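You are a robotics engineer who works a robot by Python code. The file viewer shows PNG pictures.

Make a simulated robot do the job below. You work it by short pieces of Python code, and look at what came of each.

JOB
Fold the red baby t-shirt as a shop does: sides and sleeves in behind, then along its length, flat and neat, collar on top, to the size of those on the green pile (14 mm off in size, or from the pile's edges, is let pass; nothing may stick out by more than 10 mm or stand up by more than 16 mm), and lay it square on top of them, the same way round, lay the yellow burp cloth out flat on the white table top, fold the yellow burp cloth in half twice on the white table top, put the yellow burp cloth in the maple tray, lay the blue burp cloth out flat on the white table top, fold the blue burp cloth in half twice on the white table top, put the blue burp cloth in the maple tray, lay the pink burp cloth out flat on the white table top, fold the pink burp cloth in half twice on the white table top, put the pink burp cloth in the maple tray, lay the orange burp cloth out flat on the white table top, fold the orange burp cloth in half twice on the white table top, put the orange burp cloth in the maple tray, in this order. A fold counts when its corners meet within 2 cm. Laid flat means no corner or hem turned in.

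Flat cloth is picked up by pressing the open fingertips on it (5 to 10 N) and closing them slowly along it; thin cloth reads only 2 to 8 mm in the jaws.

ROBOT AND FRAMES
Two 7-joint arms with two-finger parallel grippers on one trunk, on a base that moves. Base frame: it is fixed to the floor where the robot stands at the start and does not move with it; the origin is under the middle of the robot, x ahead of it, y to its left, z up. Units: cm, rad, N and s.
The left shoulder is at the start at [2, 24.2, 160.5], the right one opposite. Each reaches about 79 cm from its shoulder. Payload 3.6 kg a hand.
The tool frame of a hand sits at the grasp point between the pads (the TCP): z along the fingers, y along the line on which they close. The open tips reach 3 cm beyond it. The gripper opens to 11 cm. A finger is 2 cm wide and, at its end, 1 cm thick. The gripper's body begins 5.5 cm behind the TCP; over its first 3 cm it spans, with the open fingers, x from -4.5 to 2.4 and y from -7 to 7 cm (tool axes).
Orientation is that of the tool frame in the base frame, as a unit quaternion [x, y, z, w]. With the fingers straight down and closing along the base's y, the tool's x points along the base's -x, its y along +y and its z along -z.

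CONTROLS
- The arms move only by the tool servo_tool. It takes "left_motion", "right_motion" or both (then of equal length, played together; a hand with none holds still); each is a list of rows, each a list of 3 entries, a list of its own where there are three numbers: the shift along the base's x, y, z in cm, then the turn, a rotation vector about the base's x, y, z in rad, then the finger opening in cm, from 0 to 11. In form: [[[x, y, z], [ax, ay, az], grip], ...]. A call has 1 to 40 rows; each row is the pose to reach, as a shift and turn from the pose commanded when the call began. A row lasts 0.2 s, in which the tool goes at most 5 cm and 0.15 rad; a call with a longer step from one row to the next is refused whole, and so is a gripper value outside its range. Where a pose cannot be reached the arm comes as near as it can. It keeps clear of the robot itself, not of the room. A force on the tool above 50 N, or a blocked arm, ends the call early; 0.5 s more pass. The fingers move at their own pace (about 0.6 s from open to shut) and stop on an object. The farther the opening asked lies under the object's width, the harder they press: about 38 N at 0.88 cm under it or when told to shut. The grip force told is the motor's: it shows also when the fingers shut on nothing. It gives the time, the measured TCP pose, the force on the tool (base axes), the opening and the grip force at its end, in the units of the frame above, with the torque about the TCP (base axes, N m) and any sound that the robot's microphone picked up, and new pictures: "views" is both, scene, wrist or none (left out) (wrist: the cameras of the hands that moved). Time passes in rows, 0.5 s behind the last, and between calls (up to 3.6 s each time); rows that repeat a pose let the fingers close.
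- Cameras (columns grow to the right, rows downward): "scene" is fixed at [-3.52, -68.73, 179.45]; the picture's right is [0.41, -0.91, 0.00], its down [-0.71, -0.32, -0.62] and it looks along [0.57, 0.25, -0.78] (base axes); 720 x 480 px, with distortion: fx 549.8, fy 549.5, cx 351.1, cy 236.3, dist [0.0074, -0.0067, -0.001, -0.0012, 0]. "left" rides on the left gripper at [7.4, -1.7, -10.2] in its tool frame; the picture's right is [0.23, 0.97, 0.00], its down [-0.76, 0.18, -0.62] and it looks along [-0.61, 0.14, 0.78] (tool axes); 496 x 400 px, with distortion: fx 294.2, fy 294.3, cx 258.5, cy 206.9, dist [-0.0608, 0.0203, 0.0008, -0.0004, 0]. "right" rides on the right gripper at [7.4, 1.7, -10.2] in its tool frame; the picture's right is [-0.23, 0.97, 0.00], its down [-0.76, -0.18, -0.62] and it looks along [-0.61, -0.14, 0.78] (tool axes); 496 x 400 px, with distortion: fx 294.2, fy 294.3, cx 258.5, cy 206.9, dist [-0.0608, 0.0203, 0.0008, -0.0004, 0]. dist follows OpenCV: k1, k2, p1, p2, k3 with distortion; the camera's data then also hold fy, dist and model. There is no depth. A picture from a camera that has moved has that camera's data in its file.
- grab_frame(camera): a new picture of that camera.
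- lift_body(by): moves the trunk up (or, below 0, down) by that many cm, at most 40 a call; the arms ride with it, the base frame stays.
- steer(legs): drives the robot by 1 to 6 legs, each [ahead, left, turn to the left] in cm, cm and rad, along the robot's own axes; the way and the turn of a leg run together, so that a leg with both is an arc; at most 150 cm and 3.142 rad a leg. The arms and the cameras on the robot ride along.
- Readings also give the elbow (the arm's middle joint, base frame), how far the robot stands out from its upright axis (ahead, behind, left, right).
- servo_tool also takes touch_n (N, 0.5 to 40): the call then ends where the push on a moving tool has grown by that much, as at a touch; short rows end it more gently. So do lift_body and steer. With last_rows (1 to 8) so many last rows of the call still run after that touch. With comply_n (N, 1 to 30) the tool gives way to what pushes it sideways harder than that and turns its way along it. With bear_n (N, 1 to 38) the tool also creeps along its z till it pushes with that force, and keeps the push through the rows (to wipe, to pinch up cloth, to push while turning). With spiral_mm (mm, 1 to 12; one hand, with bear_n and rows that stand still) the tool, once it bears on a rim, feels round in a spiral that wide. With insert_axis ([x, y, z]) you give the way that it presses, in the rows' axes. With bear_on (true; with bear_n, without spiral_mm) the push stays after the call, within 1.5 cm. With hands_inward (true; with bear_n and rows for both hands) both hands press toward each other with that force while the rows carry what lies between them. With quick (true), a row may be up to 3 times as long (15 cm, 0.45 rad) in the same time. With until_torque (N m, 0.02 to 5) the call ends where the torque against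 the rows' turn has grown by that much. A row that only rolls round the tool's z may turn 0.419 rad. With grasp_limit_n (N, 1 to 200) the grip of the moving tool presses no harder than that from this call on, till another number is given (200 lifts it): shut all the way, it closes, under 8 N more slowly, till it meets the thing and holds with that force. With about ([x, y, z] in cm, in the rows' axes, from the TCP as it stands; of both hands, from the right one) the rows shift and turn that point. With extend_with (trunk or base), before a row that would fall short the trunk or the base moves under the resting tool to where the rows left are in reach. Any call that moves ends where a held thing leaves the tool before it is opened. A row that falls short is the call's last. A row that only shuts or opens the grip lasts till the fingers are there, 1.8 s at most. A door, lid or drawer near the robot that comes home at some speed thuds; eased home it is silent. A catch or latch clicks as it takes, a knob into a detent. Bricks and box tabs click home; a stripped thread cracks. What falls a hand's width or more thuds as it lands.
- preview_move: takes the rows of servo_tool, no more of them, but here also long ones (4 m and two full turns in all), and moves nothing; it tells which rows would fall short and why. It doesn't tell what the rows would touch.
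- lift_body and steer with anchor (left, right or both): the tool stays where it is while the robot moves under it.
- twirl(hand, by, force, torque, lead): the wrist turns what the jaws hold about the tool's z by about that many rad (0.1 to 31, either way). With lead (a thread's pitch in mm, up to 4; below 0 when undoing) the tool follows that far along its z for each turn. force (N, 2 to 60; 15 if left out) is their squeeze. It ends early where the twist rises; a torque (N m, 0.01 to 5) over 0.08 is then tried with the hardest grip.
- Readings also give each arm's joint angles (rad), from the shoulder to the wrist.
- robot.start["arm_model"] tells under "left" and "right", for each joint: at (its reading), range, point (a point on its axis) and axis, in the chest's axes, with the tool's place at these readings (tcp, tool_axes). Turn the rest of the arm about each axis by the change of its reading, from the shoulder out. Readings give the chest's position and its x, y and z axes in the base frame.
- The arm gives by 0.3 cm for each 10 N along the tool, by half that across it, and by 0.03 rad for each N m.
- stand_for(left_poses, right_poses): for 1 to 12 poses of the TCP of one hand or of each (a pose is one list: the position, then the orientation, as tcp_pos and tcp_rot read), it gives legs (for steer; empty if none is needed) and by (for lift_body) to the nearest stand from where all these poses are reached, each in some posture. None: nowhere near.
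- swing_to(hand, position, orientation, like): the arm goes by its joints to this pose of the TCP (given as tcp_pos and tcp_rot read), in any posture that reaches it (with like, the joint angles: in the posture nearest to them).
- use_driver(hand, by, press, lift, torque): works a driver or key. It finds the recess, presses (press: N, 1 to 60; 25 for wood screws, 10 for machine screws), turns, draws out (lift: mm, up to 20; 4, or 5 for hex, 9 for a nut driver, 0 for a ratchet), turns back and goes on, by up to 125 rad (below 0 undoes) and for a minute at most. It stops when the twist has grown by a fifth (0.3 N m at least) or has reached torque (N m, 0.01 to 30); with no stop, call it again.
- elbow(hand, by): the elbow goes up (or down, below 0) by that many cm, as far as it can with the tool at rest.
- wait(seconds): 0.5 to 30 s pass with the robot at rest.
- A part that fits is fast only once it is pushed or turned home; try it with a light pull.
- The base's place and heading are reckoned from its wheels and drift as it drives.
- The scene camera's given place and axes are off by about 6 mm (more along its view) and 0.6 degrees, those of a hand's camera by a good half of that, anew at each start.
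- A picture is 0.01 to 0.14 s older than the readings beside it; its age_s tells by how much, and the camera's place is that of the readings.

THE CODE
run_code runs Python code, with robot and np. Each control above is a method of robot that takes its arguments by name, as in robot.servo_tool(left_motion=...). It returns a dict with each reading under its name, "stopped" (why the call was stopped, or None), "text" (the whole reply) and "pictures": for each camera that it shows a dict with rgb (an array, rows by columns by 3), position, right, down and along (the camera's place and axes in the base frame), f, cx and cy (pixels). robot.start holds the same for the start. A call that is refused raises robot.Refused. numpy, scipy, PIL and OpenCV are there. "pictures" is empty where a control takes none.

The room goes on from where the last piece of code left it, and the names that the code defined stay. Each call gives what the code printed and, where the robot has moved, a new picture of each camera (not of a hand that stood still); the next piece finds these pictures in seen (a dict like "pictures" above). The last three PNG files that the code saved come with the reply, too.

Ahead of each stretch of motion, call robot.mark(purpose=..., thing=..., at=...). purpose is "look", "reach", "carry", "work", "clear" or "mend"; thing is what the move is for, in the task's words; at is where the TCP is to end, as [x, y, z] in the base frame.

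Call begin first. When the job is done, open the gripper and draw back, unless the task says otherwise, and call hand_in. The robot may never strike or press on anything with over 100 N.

Request:
begin()

```text
The code runs in /workdir/runs/start0.
clock: 0.0
left_tcp_pos: [34.73, -1.84, 113.27]
left_tcp_rot: [0.0, 1.0, -0.001, 0.0]
left_force: [0.0, 0.1, -0.3]
left_torque: [0.02, 0.0, 0.0]
left_opening: 11.01
left_grip_force: 0.1
left_joint angles: [0.34, -0.112, -0.789, 1.358, 0.86, -2.065, 1.496]
left_elbow: [14.28, 18.76, 132.5]
right_tcp_pos: [37.79, -45.66, 114.2]
right_tcp_rot: [-0.001, 1.0, -0.001, 0.0]
right_force: [-0.6, -0.5, -0.5]
right_torque: [-0.01, 0.0, -0.03]
right_opening: 10.99
right_grip_force: 0.0
right_joint angles: [0.332, 0.956, -0.628, 1.395, 1.463, -1.525, 0.644]
right_elbow: [10.6, -48.6, 142.78]
trunk travel left (down, up): [-71.8, 4.5]
robot x, y, heading: [0.23, 0.21, -0.0]
stands out: [43.5, 31.0, 30.0, 56.0]
chest position: [0.08, 0.04, 160.37]
chest axes: [[1.0, 0.0, -0.0009], [0.0, 1.0, 0.0002], [0.0009, -0.0002, 1.0]]
at 0 s; pictures: scene, right, left
```

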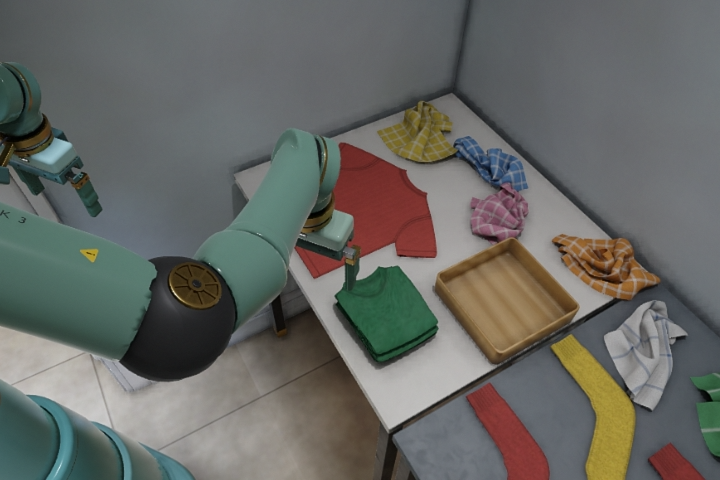

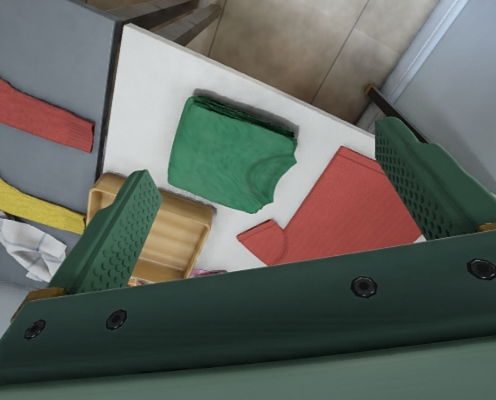

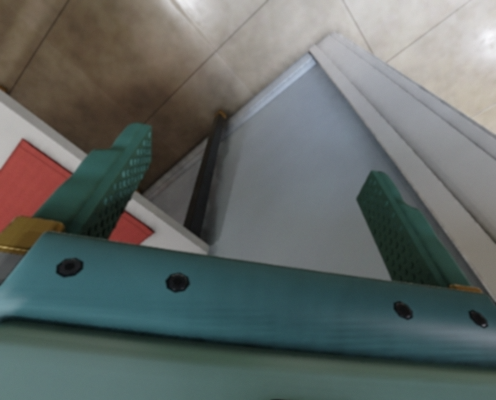

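```python
import cv2, json
from PIL import Image
s=robot.start
print(s.keys())
for k,v in s['pictures'].items():
    print(k,{a:(b if a!='rgb' else b.shape) for a,b in v.items()})
print(s['arm_model'])
print(s['text'])
def up(img,name,box=None,k=2):
    im=Image.fromarray(img)
    if box: im=im.crop(box)
    im=im.resize((im.width*k,im.height*k),Image.LANCZOS); im.save(name)
up(s['pictures']['scene']['rgb'],'a.png',(220,70,720,480),3)
up(s['pictures']['right']['rgb'],'b.png',None,3)
```

```text
dict_keys(['stopped', 'text', 'clock', 'left_tcp_pos', 'left_tcp_rot', 'left_force', 'left_torque', 'left_opening', 'left_grip_force', 'left_joint angles', 'left_elbow', 'right_tcp_pos', 'right_tcp_rot', 'right_force', 'right_torque', 'right_opening', 'right_grip_force', 'right_joint angles', 'right_elbow', 'trunk travel left (down, up)', 'robot x, y, heading', 'stands out', 'chest position', 'chest axes', 'pictures', 'arm_model'])
scene {'position': array([ -3.52, -68.73, 179.45]), 'right': array([ 0.4081, -0.913 ,  0.    ]), 'down': array([-0.7144, -0.3193, -0.6226]), 'along': array([ 0.5684,  0.2541, -0.7825]), 'f': 549.8, 'cx': 351.1, 'cy': 236.3, 'fy': 549.5, 'dist': array([ 0.0074, -0.0067, -0.001 , -0.0012,  0.    ]), 'model': 'radial', 'age_s': 0.098, 'rgb': (480, 720, 3)}
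right {'position': array([ 30.33, -43.97, 124.29]), 'right': array([2.248e-01, 9.744e-01, 3.000e-04]), 'down': array([ 0.7612, -0.1758,  0.6243]), 'along': array([ 0.6084, -0.14  , -0.7812]), 'f': 294.2, 'cx': 258.5, 'cy': 206.9, 'fy': 294.3, 'dist': array([-0.0608,  0.0203,  0.0008, -0.0004,  0.    ]), 'model': 'radial', 'age_s': 0.079, 'rgb': (400, 496, 3)}
left {'position': array([ 27.38,  -3.49, 123.37]), 'right': array([-2.266e-01,  9.740e-01, -2.000e-04]), 'down': array([0.7624, 0.1776, 0.6221]), 'along': array([ 0.606 ,  0.1408, -0.7829]), 'f': 294.2, 'cx': 258.5, 'cy': 206.9, 'fy': 294.3, 'dist': array([-0.0608,  0.0203,  0.0008, -0.0004,  0.    ]), 'model': 'radial', 'age_s': 0.081, 'rgb': (400, 496, 3)}
{'left': {'at': [0.34016, -0.11135, -0.78819, 1.35874, 0.86115, -2.06438, 1.49505], 'range': [[-1.15192, 2.96706], [-0.40143, 2.56563], [-2.56563, 2.56563], [0.03491, 2.51327], [-2.86234, 2.86234], [-2.86234, 2.86234], [-3.00197, 3.00197]], 'point': [[1.95, 17.4, 0.02], [1.95, 24.21, 0.02], [5.06, 23.17, -8.75], [14.17, 18.68, -28.3], [21.12, 12.23, -30.19], [34.71, -1.72, -28.12], [34.71, -1.72, -33.62]], 'axis': [[0.0, -1.0, 0.0002], [0.9426, 0.0001, 0.3339], [-0.3318, 0.1113, 0.9368], [-0.6945, -0.7008, -0.1628], [-0.694, 0.7122, -0.1057], [-0.8638, -0.0652, 0.4997], [-0.0006, 0.0002, 1.0]], 'slides': [False, False, False, False, False, False, False], 'tcp': [34.72, -1.72, -47.12], 'tool_axes': [[-1.0, 0.0002, -0.0006], [0.0002, 1.0, -0.0002], [0.0006, -0.0002, -1.0]]}, 'right': {'at': [0.33109, 0.95592, -0.62797, 1.39434, 1.46259, -1.52577, 0.64368], 'range': [[-1.15192, 2.96706], [-0.40143, 2.56563], [-2.56563, 2.56563], [0.03491, 2.51327], [-2.86234, 2.86234], [-2.86234, 2.86234], [-3.00197, 3.00197]], 'point': [[1.95, -17.33, 0.03], [1.95, -24.13, 0.03],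 [3.71, -31.78, -5.07], [10.5, -48.63, -17.54], [19.23, -49.4, -21.62], [37.64, -45.68, -27.17], [37.64, -45.68, -32.67]], 'axis': [[0.0, -1.0, 0.0002], [-0.9456, -0.0001, -0.3254], [0.1877, -0.8169, -0.5453], [0.3405, -0.4666, 0.8163], [0.94, 0.1902, -0.2834], [0.5218, -0.6921, -0.4987], [0.0009, -0.0014, -1.0]], 'slides': [False, False, False, False, False, False, False], 'tcp': [37.65, -45.7, -46.17], 'tool_axes': [[-1.0, -0.0025, -0.0009], [-0.0025, 1.0, -0.0014], [0.0009, -0.0014, -1.0]]}}
clock: 0.0
left_tcp_pos: [34.73, -1.84, 113.27]
left_tcp_rot: [0.0, 1.0, -0.001, 0.0]
left_force: [0.0, 0.1, -0.3]
left_torque: [0.02, 0.0, 0.0]
left_opening: 11.01
left_grip_force: 0.1
left_joint angles: [0.34, -0.112, -0.789, 1.358, 0.86, -2.065, 1.496]
left_elbow: [14.28, 18.76, 132.5]
right_tcp_pos: [37.79, -45.66, 114.2]
right_tcp_rot: [-0.001, 1.0, -0.001, 0.0]
right_force: [-0.6, -0.5, -0.5]
right_torque: [-0.01, 0.0, -0.03]
right_opening: 10.99
right_grip_force: 0.0
right_joint angles: [0.332, 0.956, -0.628, 1.395, 1.463, -1.525, 0.644]
right_elbow: [10.6, -48.6, 142.78]
trunk travel left (down, up): [-71.8, 4.5]
robot x, y, heading: [0.23, 0.21, -0.0]
stands out: [43.5, 31.0, 30.0, 56.0]
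chest position: [0.08, 0.04, 160.37]
chest axes: [[1.0, 0.0, -0.0009], [0.0, 1.0, 0.0002], [0.0009, -0.0002, 1.0]]
at 0 s; pictures: a.png, b.png
```

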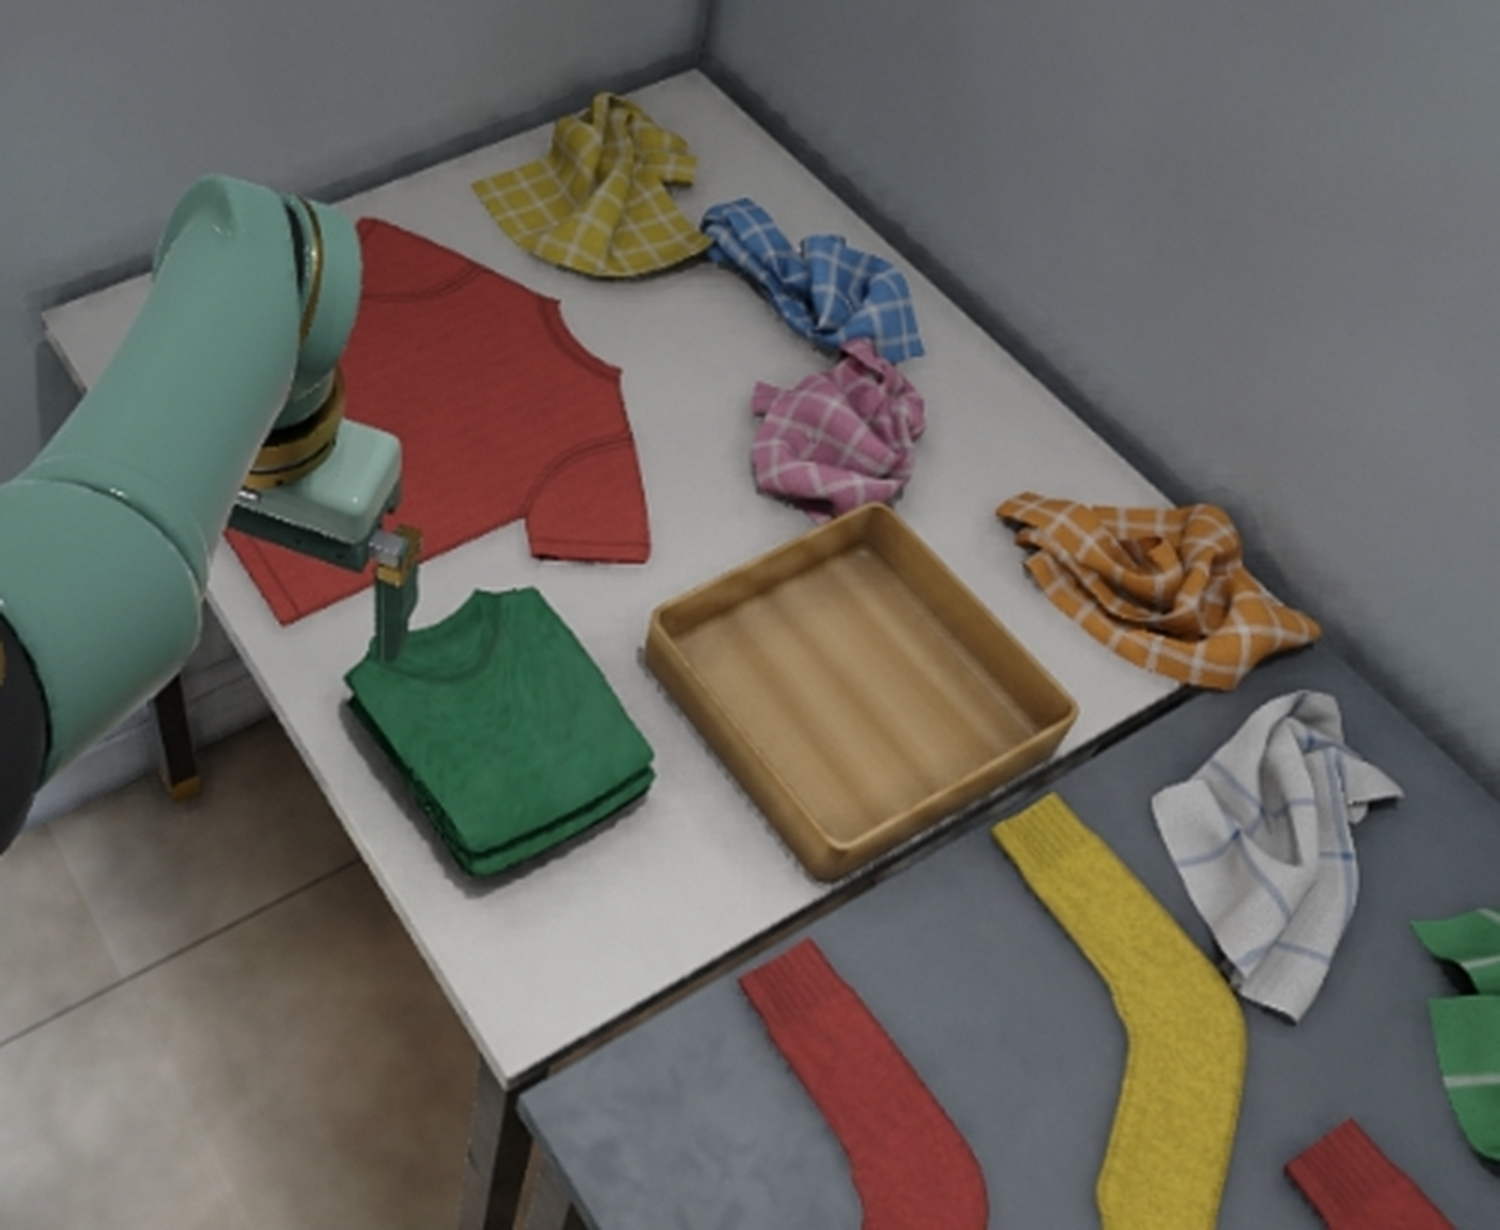

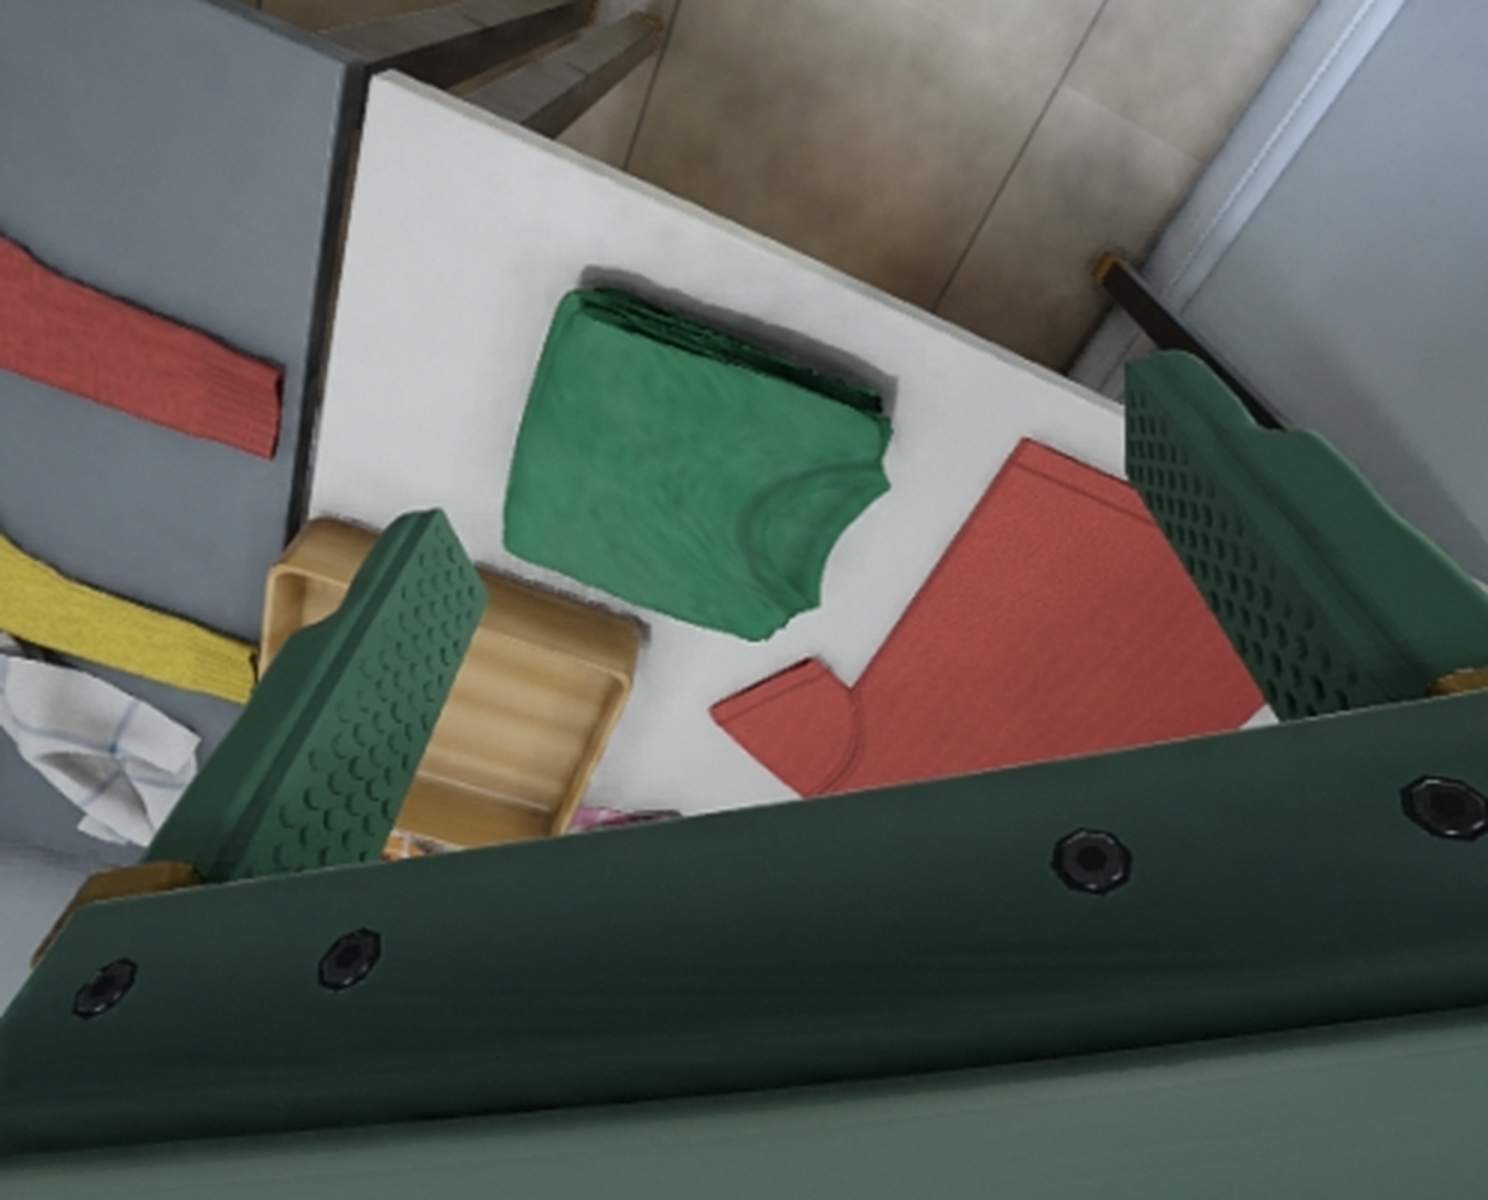

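```python
from scipy.spatial.transform import Rotation as Rot
def Kof(p): return np.array([[p['f'],0,p['cx']],[0,p['fy'],p['cy']],[0,0,1.]])
def Rof(p): return np.stack([p['right'],p['down'],p['along']],1)
def ray(p,uv):
    n=cv2.undistortPoints(np.array(uv,float).reshape(-1,1,2),Kof(p),np.array(p['dist'],float)).reshape(-1,2)
    d=np.c_[n,np.ones(len(n))]@Rof(p).T
    return d/np.linalg.norm(d,axis=1,keepdims=True)
def onz(p,uv,z):
    d=ray(p,uv); t=(z-p['position'][2])/d[:,2]
    return np.squeeze(p['position']+d*t[:,None])
def proj(p,P):
    P=np.array(P,float).reshape(-1,3); c=(P-p['position'])@Rof(p)
    uv,_=cv2.projectPoints(c.reshape(-1,1,3),np.zeros(3),np.zeros(3),Kof(p),np.array(p['dist'],float))
    return np.squeeze(uv)
def tri(obs):
    A=np.zeros((3,3));b=np.zeros(3)
    for p,uv in obs:
        d=ray(p,uv)[0];M=np.eye(3)-np.outer(d,d);A+=M;b+=M@p['position']
    X=np.linalg.solve(A,b)
    return X,[np.round(np.linalg.norm(np.cross(X-p['position'],ray(p,uv)[0])),2) for p,uv in obs]
S0=s['pictures']['scene'];R0=s['pictures']['right'];L0=s['pictures']['left']
A=lambda u,v:(220+(u+.5)/3-.5,70+(v+.5)/3-.5)
B=lambda u,v:((u+.5)/3-.5,(v+.5)/3-.5)
np.set_printoptions(precision=2,suppress=True,linewidth=160)
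for n,a,b in [('table',(507,1082),(373,76)),('hem',(285,625),(1025,438)),('sl1',(530,560),(810,657)),('sl2',(648,562),(710,712)),('pit',(525,518),(853,688)),('sock',(740,978),(283,368)),('sock2',(810,940),(275,459)),('pileneck',(478,592),(820,605)),('pilesh',(535,590),(768,638)),('pilebot',(654,755),(505,548)),('pilebot2',(470,850),(570,292)),('pilesh2',(346,680),(890,420)),('tray',(658,612),(632,675)),('tray2',(835,848),(274,570))]:
    print(n,*tri([(S0,A(*a)),(R0,B(*b))]))
```

```text
table [ 30.52 -61.3   81.55] [np.float64(0.5), np.float64(0.5)]
hem [ 49.25 -37.45  90.09] [np.float64(0.26), np.float64(0.26)]
sl1 [ 62.87 -49.45  86.45] [np.float64(0.11), np.float64(0.11)]
sl2 [ 67.56 -56.8   84.51] [np.float64(0.08), np.float64(0.08)]
pit [ 67.03 -47.56  85.22] [np.float64(0.2), np.float64(0.2)]
sock [ 41.36 -71.76  82.71] [np.float64(0.01), np.float64(0.01)]
sock2 [ 45.7  -75.04  82.59] [np.float64(0.16), np.float64(0.16)]
pileneck [ 56.86 -47.85  89.56] [np.float64(0.02), np.float64(0.02)]
pilesh [ 59.27 -51.07  88.48] [np.float64(0.06), np.float64(0.06)]
pilebot [ 50.79 -62.42  88.19] [np.float64(0.09), np.float64(0.09)]
pilebot2 [ 39.55 -54.49  89.04] [np.float64(0.05), np.float64(0.05)]
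pilesh2 [ 47.06 -42.94  90.16] [np.float64(0.32), np.float64(0.32)]
tray [ 61.07 -59.22  87.8 ] [np.float64(0.34), np.float64(0.34)]
tray2 [ 49.21 -74.48  88.21] [np.float64(0.15), np.float64(0.15)]
at 0 s; pictures: none, as the robot has not moved
```

```python
up(L0['rgb'],'a.png',(0,50,280,300),5)
up(S0['rgb'],'b.png',(200,120,360,300),6)
```

```text
at 0 s; pictures: a.png, b.png
```

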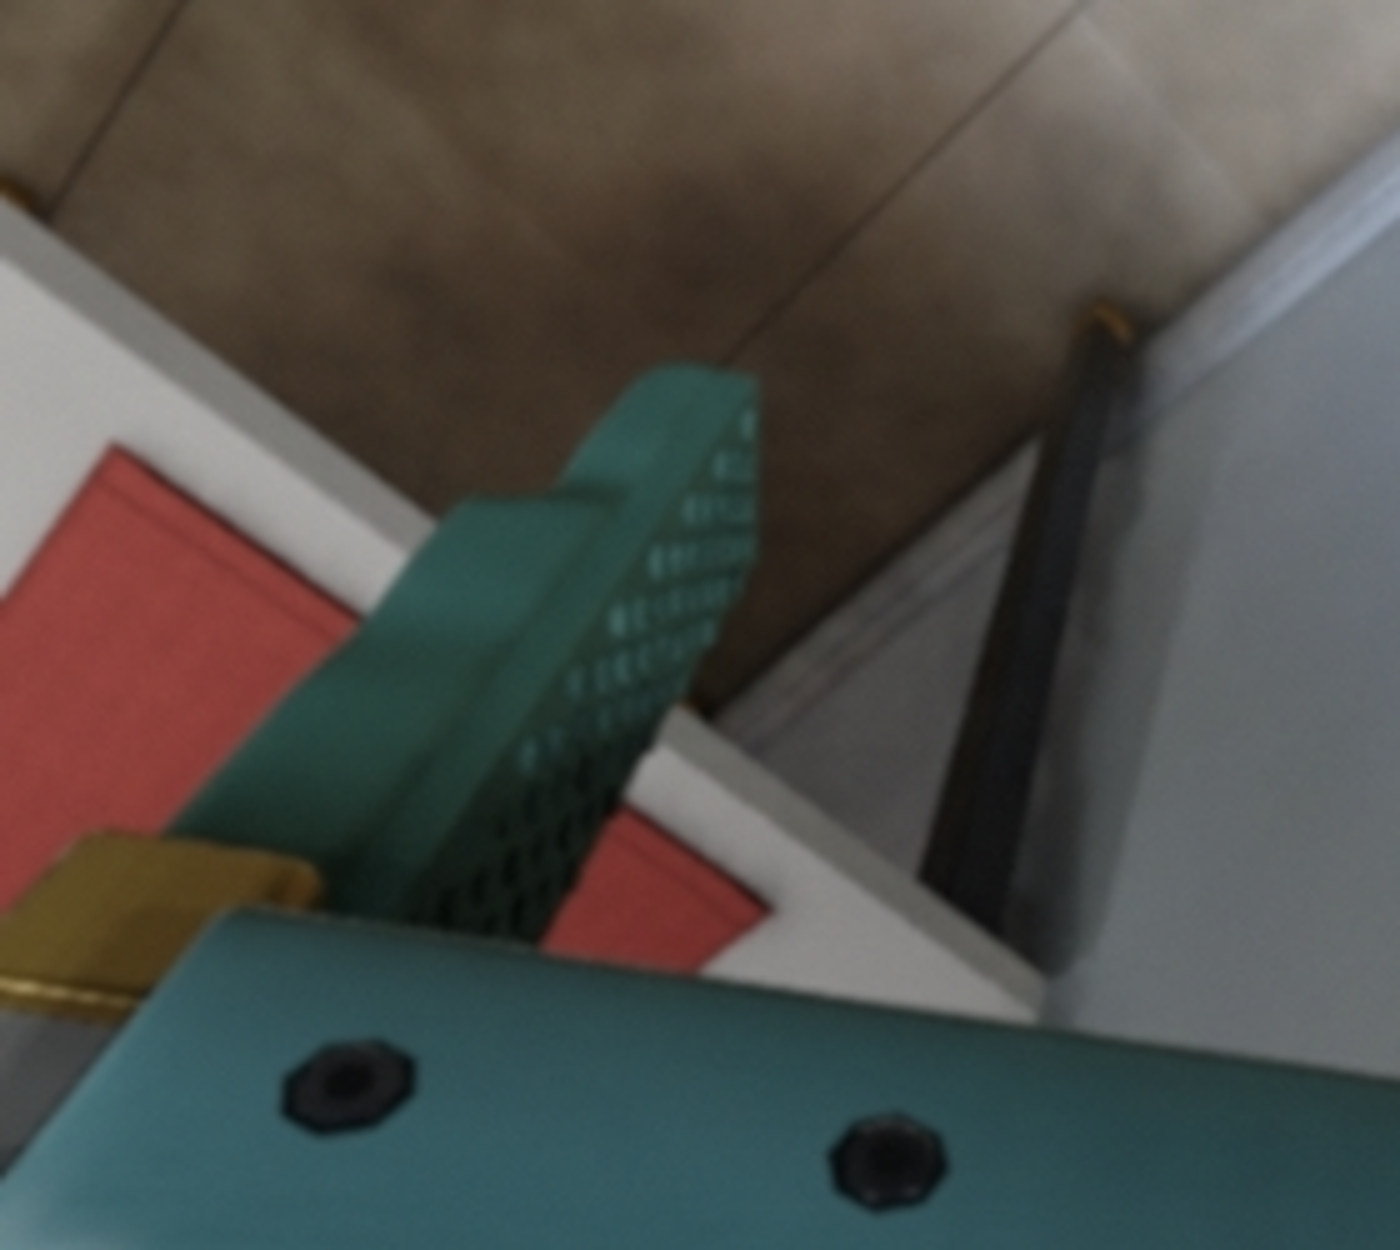

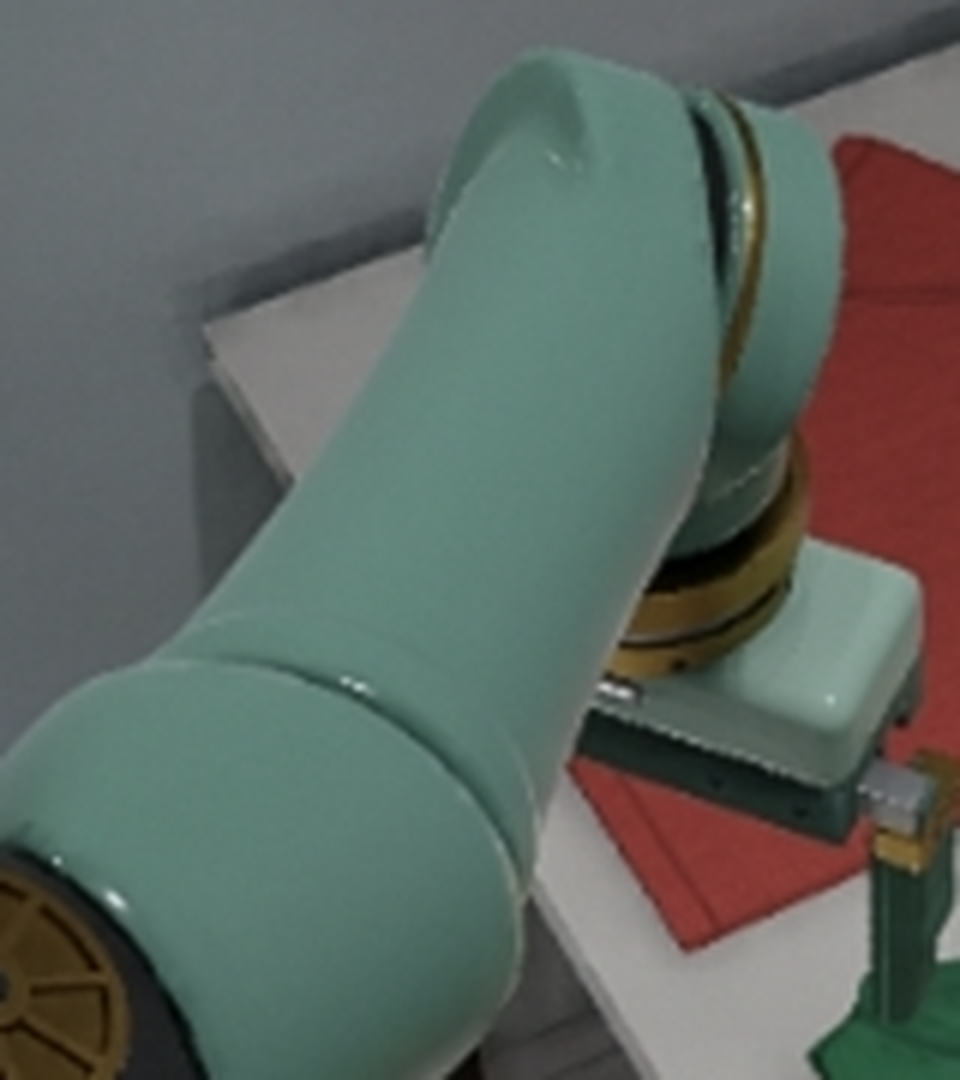

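```python
C=lambda u,v:((u+.5)/5-.5,50+(v+.5)/5-.5)
print(tri([(S0,A(285,625)),(L0,C(113,442))]))
print(tri([(R0,B(1025,438)),(L0,C(113,442))]))
print(tri([(S0,A(42,315)),(L0,C(1045,1020))]))
def topview(p,z,x0,x1,y0,y1,k=10,name=None,grid=5,pts=None):
    # picture: up=+x, left=+y
    H=int((x1-x0)*k);W=int((y1-y0)*k)
    xs=x1-(np.arange(H)+.5)/k; ys=y1-(np.arange(W)+.5)/k
    X,Y=np.meshgrid(xs,ys,indexing='ij')
    P=np.stack([X,Y,np.full_like(X,z)],-1).reshape(-1,3)
    uv=proj(p,P).reshape(H,W,2).astype(np.float32)
    im=cv2.remap(p['rgb'],uv[...,0],uv[...,1],cv2.INTER_CUBIC)
    if grid:
        ov=im.copy()
        for x in np.arange(np.ceil(x0/grid)*grid,x1,grid):
            r=int((x1-x)*k);cv2.line(ov,(0,r),(W,r),(255,255,255),1);cv2.putText(im,'%g'%x,(2,r-2),0,.45,(0,255,255),1)
        for y in np.arange(np.ceil(y0/grid)*grid,y1,grid):
            c=int((y1-y)*k);cv2.line(ov,(c,0),(c,H),(255,255,255),1);cv2.putText(im,'%g'%y,(c+2,12),0,.45,(0,255,255),1)
        im=cv2.addWeighted(im,.75,ov,.25,0)
    if name: Image.fromarray(im).save(name)
    return im
topview(S0,84.5,20,125,-100,10,11,'a.png');
```

```text
(array([ 53.82, -34.68,  82.33]), [np.float64(0.28), np.float64(0.28)])
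(array([ 54.81, -35.72,  81.03]), [np.float64(0.15), np.float64(0.15)])
(array([72.29, -3.3 , 83.24]), [np.float64(0.03), np.float64(0.03)])
at 0 s; pictures: a.png
```

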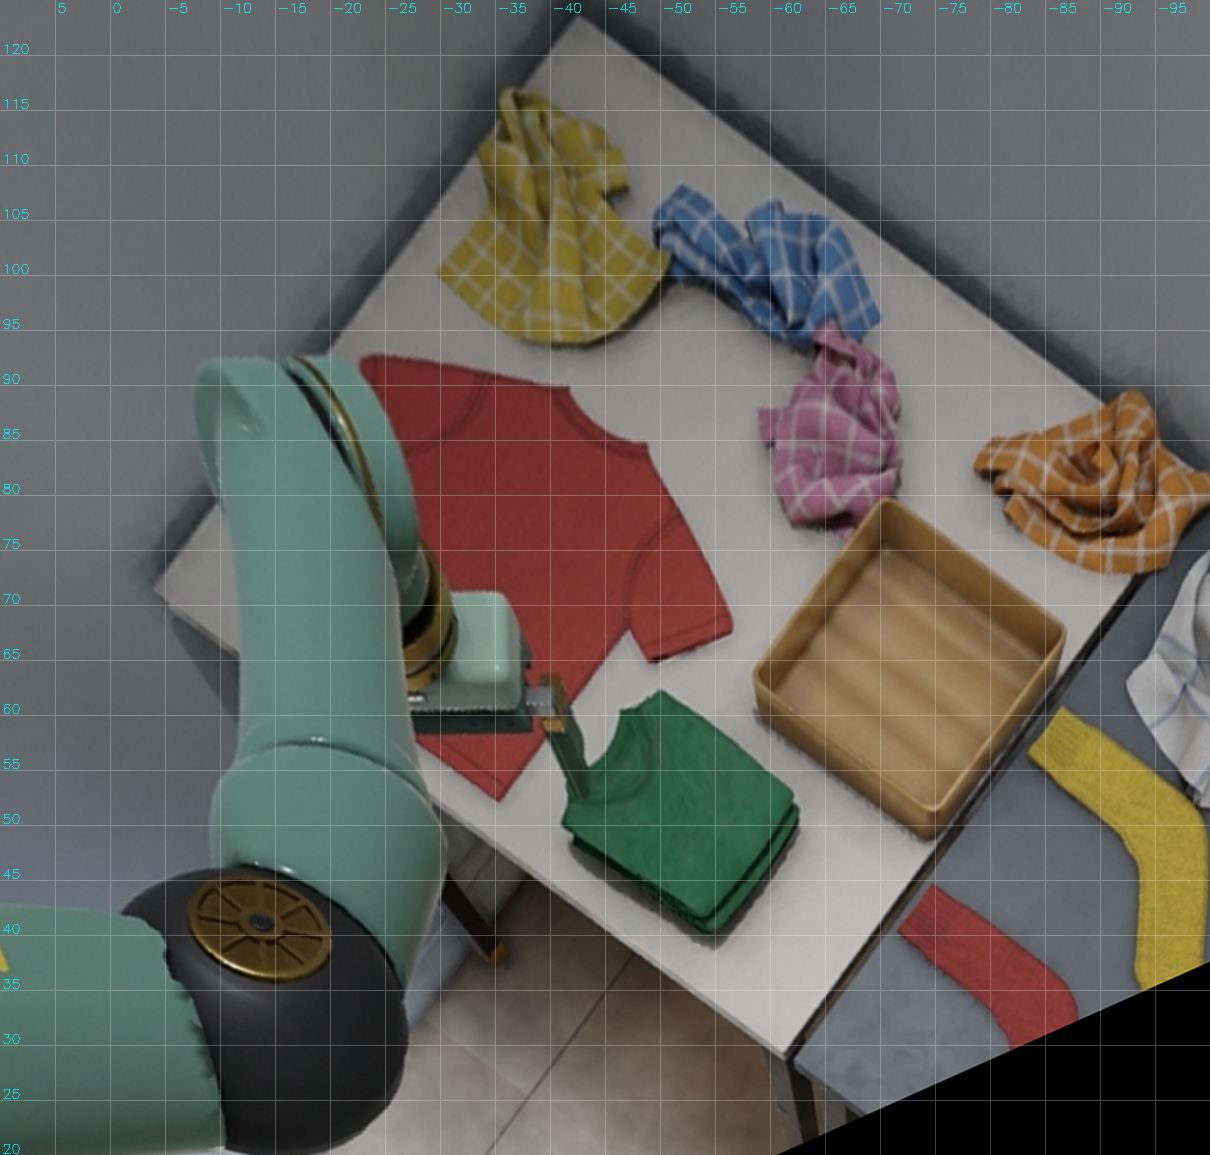

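```python
ZT=82.2
cs=[onz(S0,A(*q),ZT) for q in [(42,315),(507,1082),(697,70),(1185,683)]]
print(np.array(cs))
e=cs[0]-cs[1]; print(np.linalg.norm(e),np.degrees(np.arctan2(e[1],e[0]))-90)
e=cs[2]-cs[0]; print(np.linalg.norm(e),np.degrees(np.arctan2(e[1],e[0])))
e=cs[3]-cs[1]; print(np.linalg.norm(e),np.degrees(np.arctan2(e[1],e[0])))
TH=np.radians(-36.0)
RT=Rot.from_euler('z',TH).as_matrix()
def W(p): return np.array(p,float)@RT.T   # table->base
def T(p): return np.array(p,float)@RT     # base->table
def tv(p,z,u0,u1,v0,v1,k=10,name=None,grid=5,pts=None,gain=1.0):
    H=int((u1-u0)*k);Wd=int((v1-v0)*k)
    xs=u1-(np.arange(H)+.5)/k; ys=v1-(np.arange(Wd)+.5)/k
    X,Y=np.meshgrid(xs,ys,indexing='ij')
    P=W(np.stack([X,Y,np.full_like(X,z)],-1).reshape(-1,3))
    c=(P-p['position'])@Rof(p)
    x=c[:,0]/c[:,2];y=c[:,1]/c[:,2];r2=x*x+y*y;d=p['dist'];rad=1+d[0]*r2+d[1]*r2*r2
    xd=x*rad+2*d[2]*x*y+d[3]*(r2+2*x*x);yd=y*rad+d[2]*(r2+2*y*y)+2*d[3]*x*y
    uv=np.stack([xd*p['f']+p['cx'],yd*p['fy']+p['cy']],-1);uv[(c[:,2]<=0)|(r2>2.5)]=-100
    uv=uv.reshape(H,Wd,2).astype(np.float32)
    im=cv2.remap(p['rgb'],uv[...,0],uv[...,1],cv2.INTER_CUBIC)
    if gain!=1: im=np.clip(im*float(gain),0,255).astype(np.uint8)
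    if grid:
        ov=im.copy()
        for x in np.arange(np.ceil(u0/grid)*grid,u1,grid):
            r=int((u1-x)*k);cv2.line(ov,(0,r),(Wd,r),(255,255,255),1)
        for y in np.arange(np.ceil(v0/grid)*grid,v1,grid):
            c=int((v1-y)*k);cv2.line(ov,(c,0),(c,H),(255,255,255),1)
        im=cv2.addWeighted(im,.8,ov,.2,0)
        for x in np.arange(np.ceil(u0/grid)*grid,u1,grid): cv2.putText(im,'%g'%x,(2,int((u1-x)*k)-2),0,.5,(0,255,255),1)
        for y in np.arange(np.ceil(v0/grid)*grid,v1,grid): cv2.putText(im,'%g'%y,(int((v1-y)*k)+2,14),0,.5,(0,255,255),1)
    if pts is not None:
        for q in pts: cv2.drawMarker(im,(int((v1-q[1])*k),int((u1-q[0])*k)),(255,0,255),cv2.MARKER_CROSS,10,1)
    if name: Image.fromarray(im).save(name)
    return im
print(T(cs))
tv(S0,ZT,55,130,-45,48,14,'a.png',gain=1.2);
tv(R0,ZT,55,105,-40,40,14,'b.png');
tv(L0,ZT,50,80,-5,48,14,'c.png');
```

```text
[[ 73.07  -2.62  82.2 ]
 [ 29.85 -61.09  82.2 ]
 [126.5  -42.12  82.2 ]
 [ 74.64 -93.78  82.2 ]]
72.70978944531282 -36.469222975775274
66.45159398130056 -36.47621349583911
55.452006588883144 -36.12148360533437
[[ 60.65  40.83  82.2 ]
 [ 60.06 -31.87  82.2 ]
 [127.1   40.28  82.2 ]
 [115.51 -31.99  82.2 ]]
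at 0 s; pictures: a.png, b.png, c.png
```

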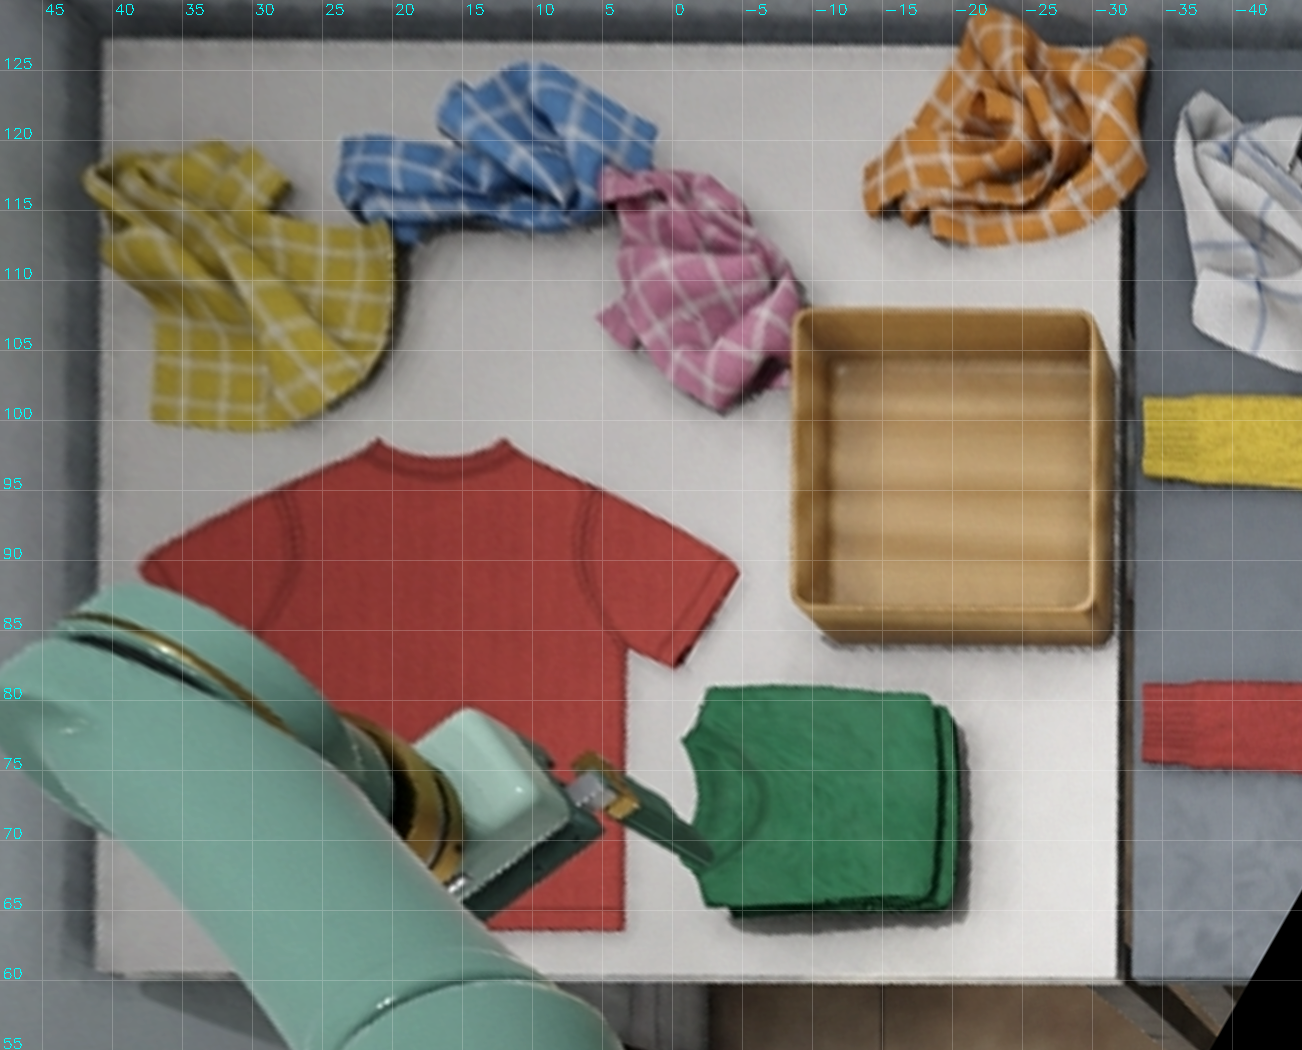

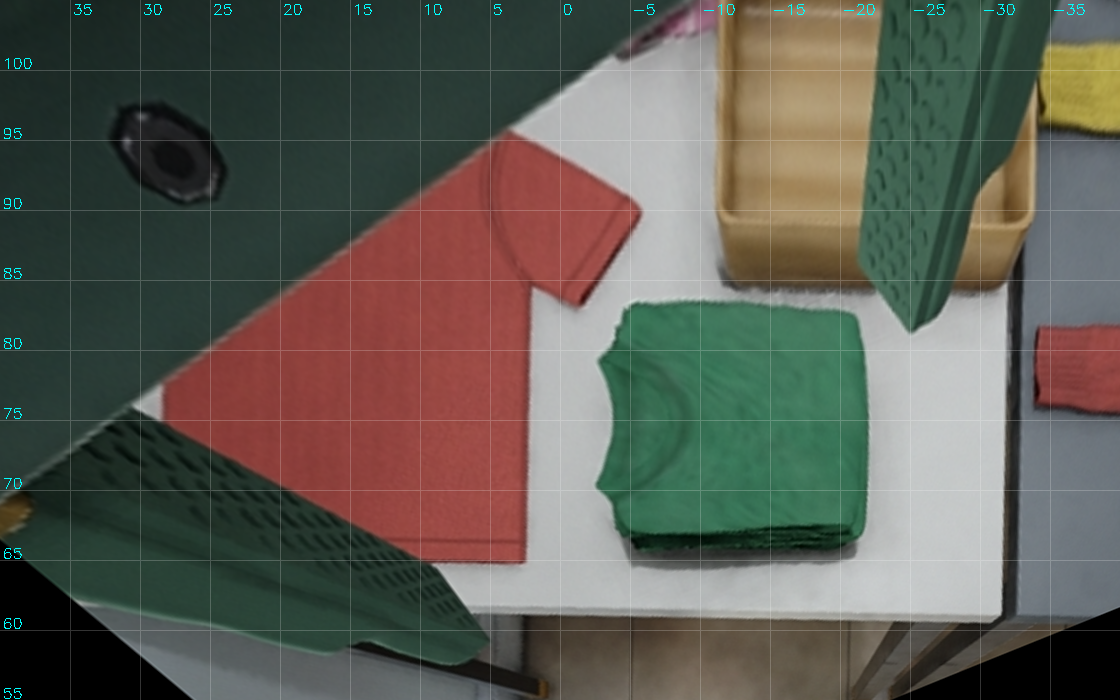

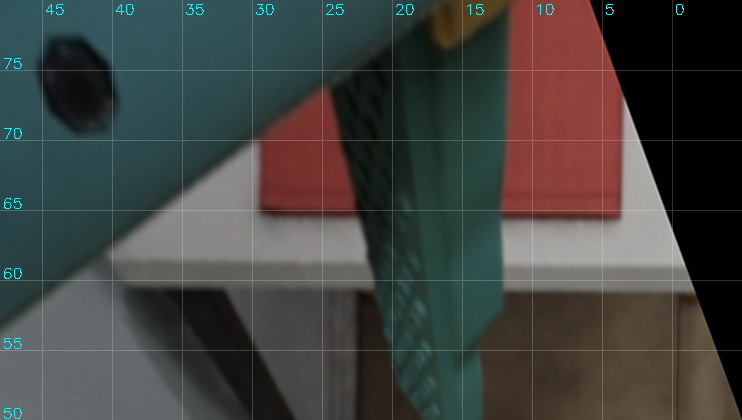

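```python
TH=np.radians(-36.45); RT=Rot.from_euler('z',TH).as_matrix()
DOWN=Rot.from_quat([0,1,0,0])
def ori(yaw=0,tu=0,tvv=0):
    # yaw (deg, table frame): 0 = jaws close along v, camera on the robot side. tu: fingers lean toward +u; tvv: toward +v (deg)
    return Rot.from_euler('z',TH)*Rot.from_rotvec(np.radians([tvv,-tu,0]))*Rot.from_euler('z',np.radians(yaw))*DOWN
def pose(p,R): return list(map(float,W(p)))+list(map(float,R.as_quat()))
print(T(ori(0,30,0).apply([0,0,1])),T(ori(0,0,30).apply([0,0,1])))
Lp=[pose([90,34,85],ori(0)),pose([66,28,85],ori(0)),pose([90,0,85],ori(0)),pose([96,22,85],ori(0)),pose([70,-4,90],ori(0))]
Rp=[pose([66,5,85],ori(0)),pose([66,28,85],ori(0)),pose([96,10,85],ori(0)),pose([95,-20,88],ori(0)),pose([66,-20,90],ori(0))]
r=robot.stand_for(left_poses=Lp,right_poses=Rp);print(r['text'])
r=robot.stand_for(left_poses=Lp+[pose([115,22,85],ori(0,20))],right_poses=Rp+[pose([117,-16,85],ori(0,20))]);print(r['text'])
print(r.keys())
```

```text
[ 0.5  -0.   -0.87] [ 0.    0.5  -0.87]
legs: None
by: None
legs: None
by: None
dict_keys(['stopped', 'text', 'legs', 'by', 'pictures'])
at 0 s; pictures: scene
```

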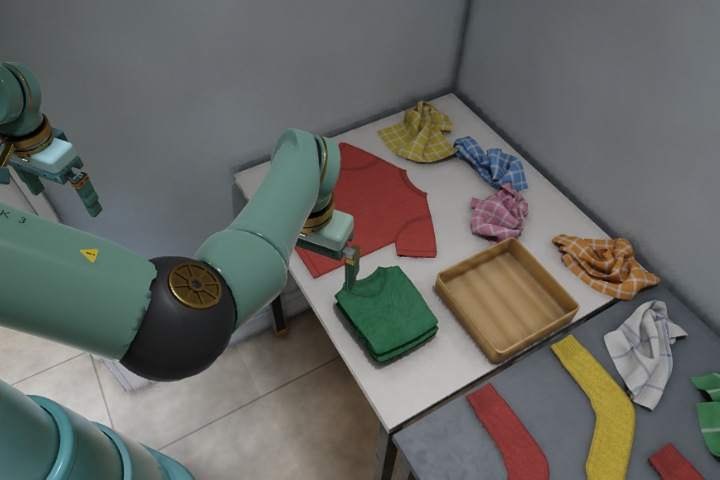

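```python
def sf(L=None,R=None):
    kw={}
    if L: kw['left_poses']=L
    if R: kw['right_poses']=R
    r=robot.stand_for(**kw)
    if r['legs'] is None: return None
    x=y=h=0
    for a,l,t in r['legs']:
        if abs(t)>1e-6:
            dx=(a*np.sin(t)-l*(1-np.cos(t)))/t; dy=(a*(1-np.cos(t))+l*np.sin(t))/t
        else: dx,dy=a,l
        x+=dx*np.cos(h)-dy*np.sin(h);y+=dx*np.sin(h)+dy*np.cos(h);h+=t
    return r['legs'],r['by'],T([x,y,0])[:2],np.degrees(h-TH)
for q in Lp: print('L',T(q[:3]),sf(L=[q]))
for q in Rp: print('R',T(q[:3]),sf(R=[q]))
print(sf(L=Lp));print(sf(R=Rp))
print(sf(L=[pose([115,22,85],ori(0,20))]));print(sf(R=[pose([117,-16,85],ori(0,20))]))
```

```text
L [90. 34. 85.] ([[45.0, -30.0, 0.0]], -40.0, array([54.02,  2.6 ]), np.float64(36.45))
L [66. 28. 85.] ([[15.0, -15.0, 0.0]], -60.0, array([20.98, -3.15]), np.float64(36.45))
L [90.  0. 85.] ([[30.0, -30.0, 0.0], [0.0, 0.0, -0.524]], -50.0, array([41.95, -6.31]), np.float64(6.427011535144866))
L [96. 22. 85.] ([[45.0, -30.0, 0.0], [0.0, 0.0, -0.262]], -40.0, array([54.02,  2.6 ]), np.float64(21.438505767572433))
L [70. -4. 90.] ([[22.5, -30.0, 0.0]], -40.0, array([ 35.92, -10.76]), np.float64(36.45))
R [66.  5. 85.] ([], -50.0, array([0., 0.]), np.float64(36.45))
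R [66. 28. 85.] ([[7.5, 0.0, 0.0]], -60.0, array([6.03, 4.46]), np.float64(36.45))
R [96. 10. 85.] ([[30.0, -7.5, 0.0]], -50.0, array([28.59, 11.79]), np.float64(36.45))
R [ 95. -20.  88.] ([[22.5, -22.5, 0.0]], -40.0, array([31.47, -4.73]), np.float64(36.45))
R [ 66. -20.  90.] ([], -40.0, array([0., 0.]), np.float64(36.45))
([[30.0, -30.0, 0.0], [0.0, 0.0, -1.047]], -30.0, array([41.95, -6.31]), np.float64(-23.538681150197185))
([[45.0, -15.0, 0.0]], -30.0, array([45.11, 14.67]), np.float64(36.45))
([[37.5, -30.0, 0.0], [0.0, 0.0, -1.047]], -40.0, array([47.99, -1.85]), np.float64(-23.538681150197185))
([[30.0, -30.0, 0.0]], -50.0, array([41.95, -6.31]), np.float64(36.45))
at 0 s; pictures: scene
```

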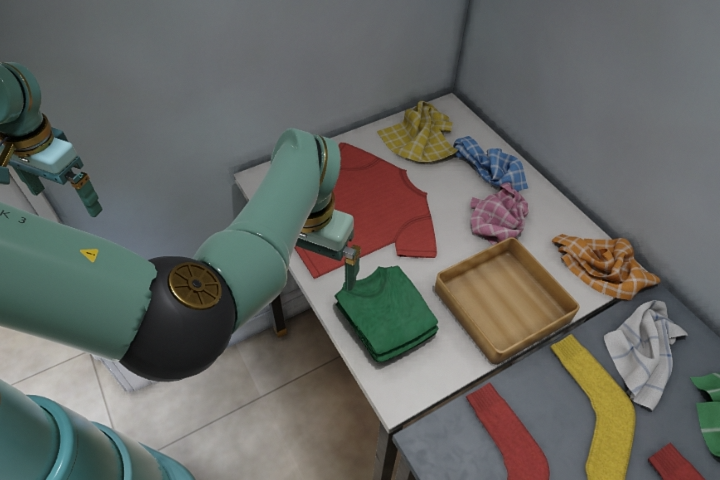

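```python
im=S0['rgb'].copy()
pad=np.zeros((640,900,3),np.uint8);pad[:480,180:]=im
for z in range(20,160,20):
    for rr,col in [(10,(255,255,0)),(15,(255,0,0))]:
        a=np.linspace(0,2*np.pi,60);P=np.c_[.2+rr*np.cos(a),.2+rr*np.sin(a),np.full(60,z)]
        c=(P-S0['position'])@Rof(S0);uv=np.c_[c[:,0]/c[:,2]*549.8+351.1+180,c[:,1]/c[:,2]*549.5+236.3]
        cv2.polylines(pad,[uv.astype(np.int32)],True,col,1)
    cv2.putText(pad,str(z),tuple(uv[0].astype(int)),0,.4,(255,255,255))
a=np.linspace(0,2*np.pi,60);P=np.c_[30*np.cos(a),30*np.sin(a),np.full(60,25)]
c=(P-S0['position'])@Rof(S0);uv=np.c_[c[:,0]/c[:,2]*549.8+351.1+180,c[:,1]/c[:,2]*549.5+236.3]
cv2.polylines(pad,[uv.astype(np.int32)],True,(0,0,255),1)
up(pad,'a.png',(0,200,600,640),2)
```

```text
at 0 s; pictures: a.png
```

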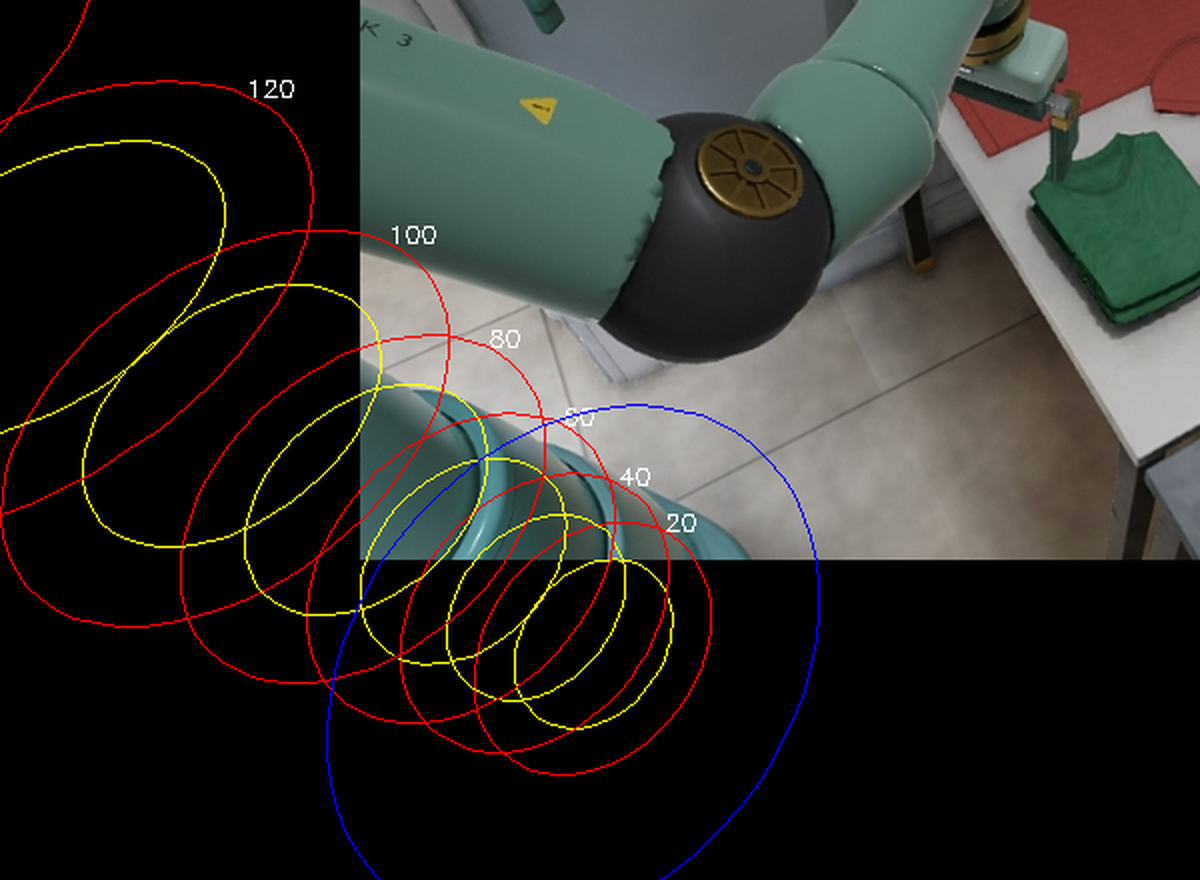

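```python
robot.mark(purpose="reach",thing="red baby t-shirt",at=list(map(float,W([66,5,90]))))
r=robot.lift_body(by=-36,anchor='both');print(r['text'])
```

```text
clock: 0.9
left_tcp_pos: [34.77, -1.85, 113.25]
left_tcp_rot: [0.0, 1.0, -0.001, -0.001]
left_force: [0.2, -0.6, 0.0]
left_torque: [0.01, 0.04, 0.01]
left_opening: 11.01
left_grip_force: 0.1
left_joint angles: [0.335, -0.12, -0.768, 1.398, 0.885, -2.133, 1.524]
left_elbow: [13.96, 18.35, 130.91]
left hand out of reach, approached as far as the arm can: row 1
right_tcp_pos: [37.79, -45.63, 114.18]
right_tcp_rot: [-0.001, 1.0, -0.001, 0.0]
right_force: [-0.2, -0.8, -0.6]
right_torque: [-0.01, 0.04, 0.01]
right_opening: 10.99
right_grip_force: 0.0
right_joint angles: [0.335, 0.983, -0.625, 1.435, 1.489, -1.553, 0.674]
right_elbow: [10.43, -48.94, 142.38]
trunk travel left (down, up): [-70.4, 5.9]
robot x, y, heading: [0.23, 0.21, -0.0]
stands out: [43.6, 31.0, 30.1, 56.5]
chest position: [0.09, -0.1, 159.07]
chest axes: [[1.0, 0.0, -0.0013], [0.0, 1.0, 0.0002], [0.0013, -0.0002, 1.0]]
at 1 s; pictures: scene
```

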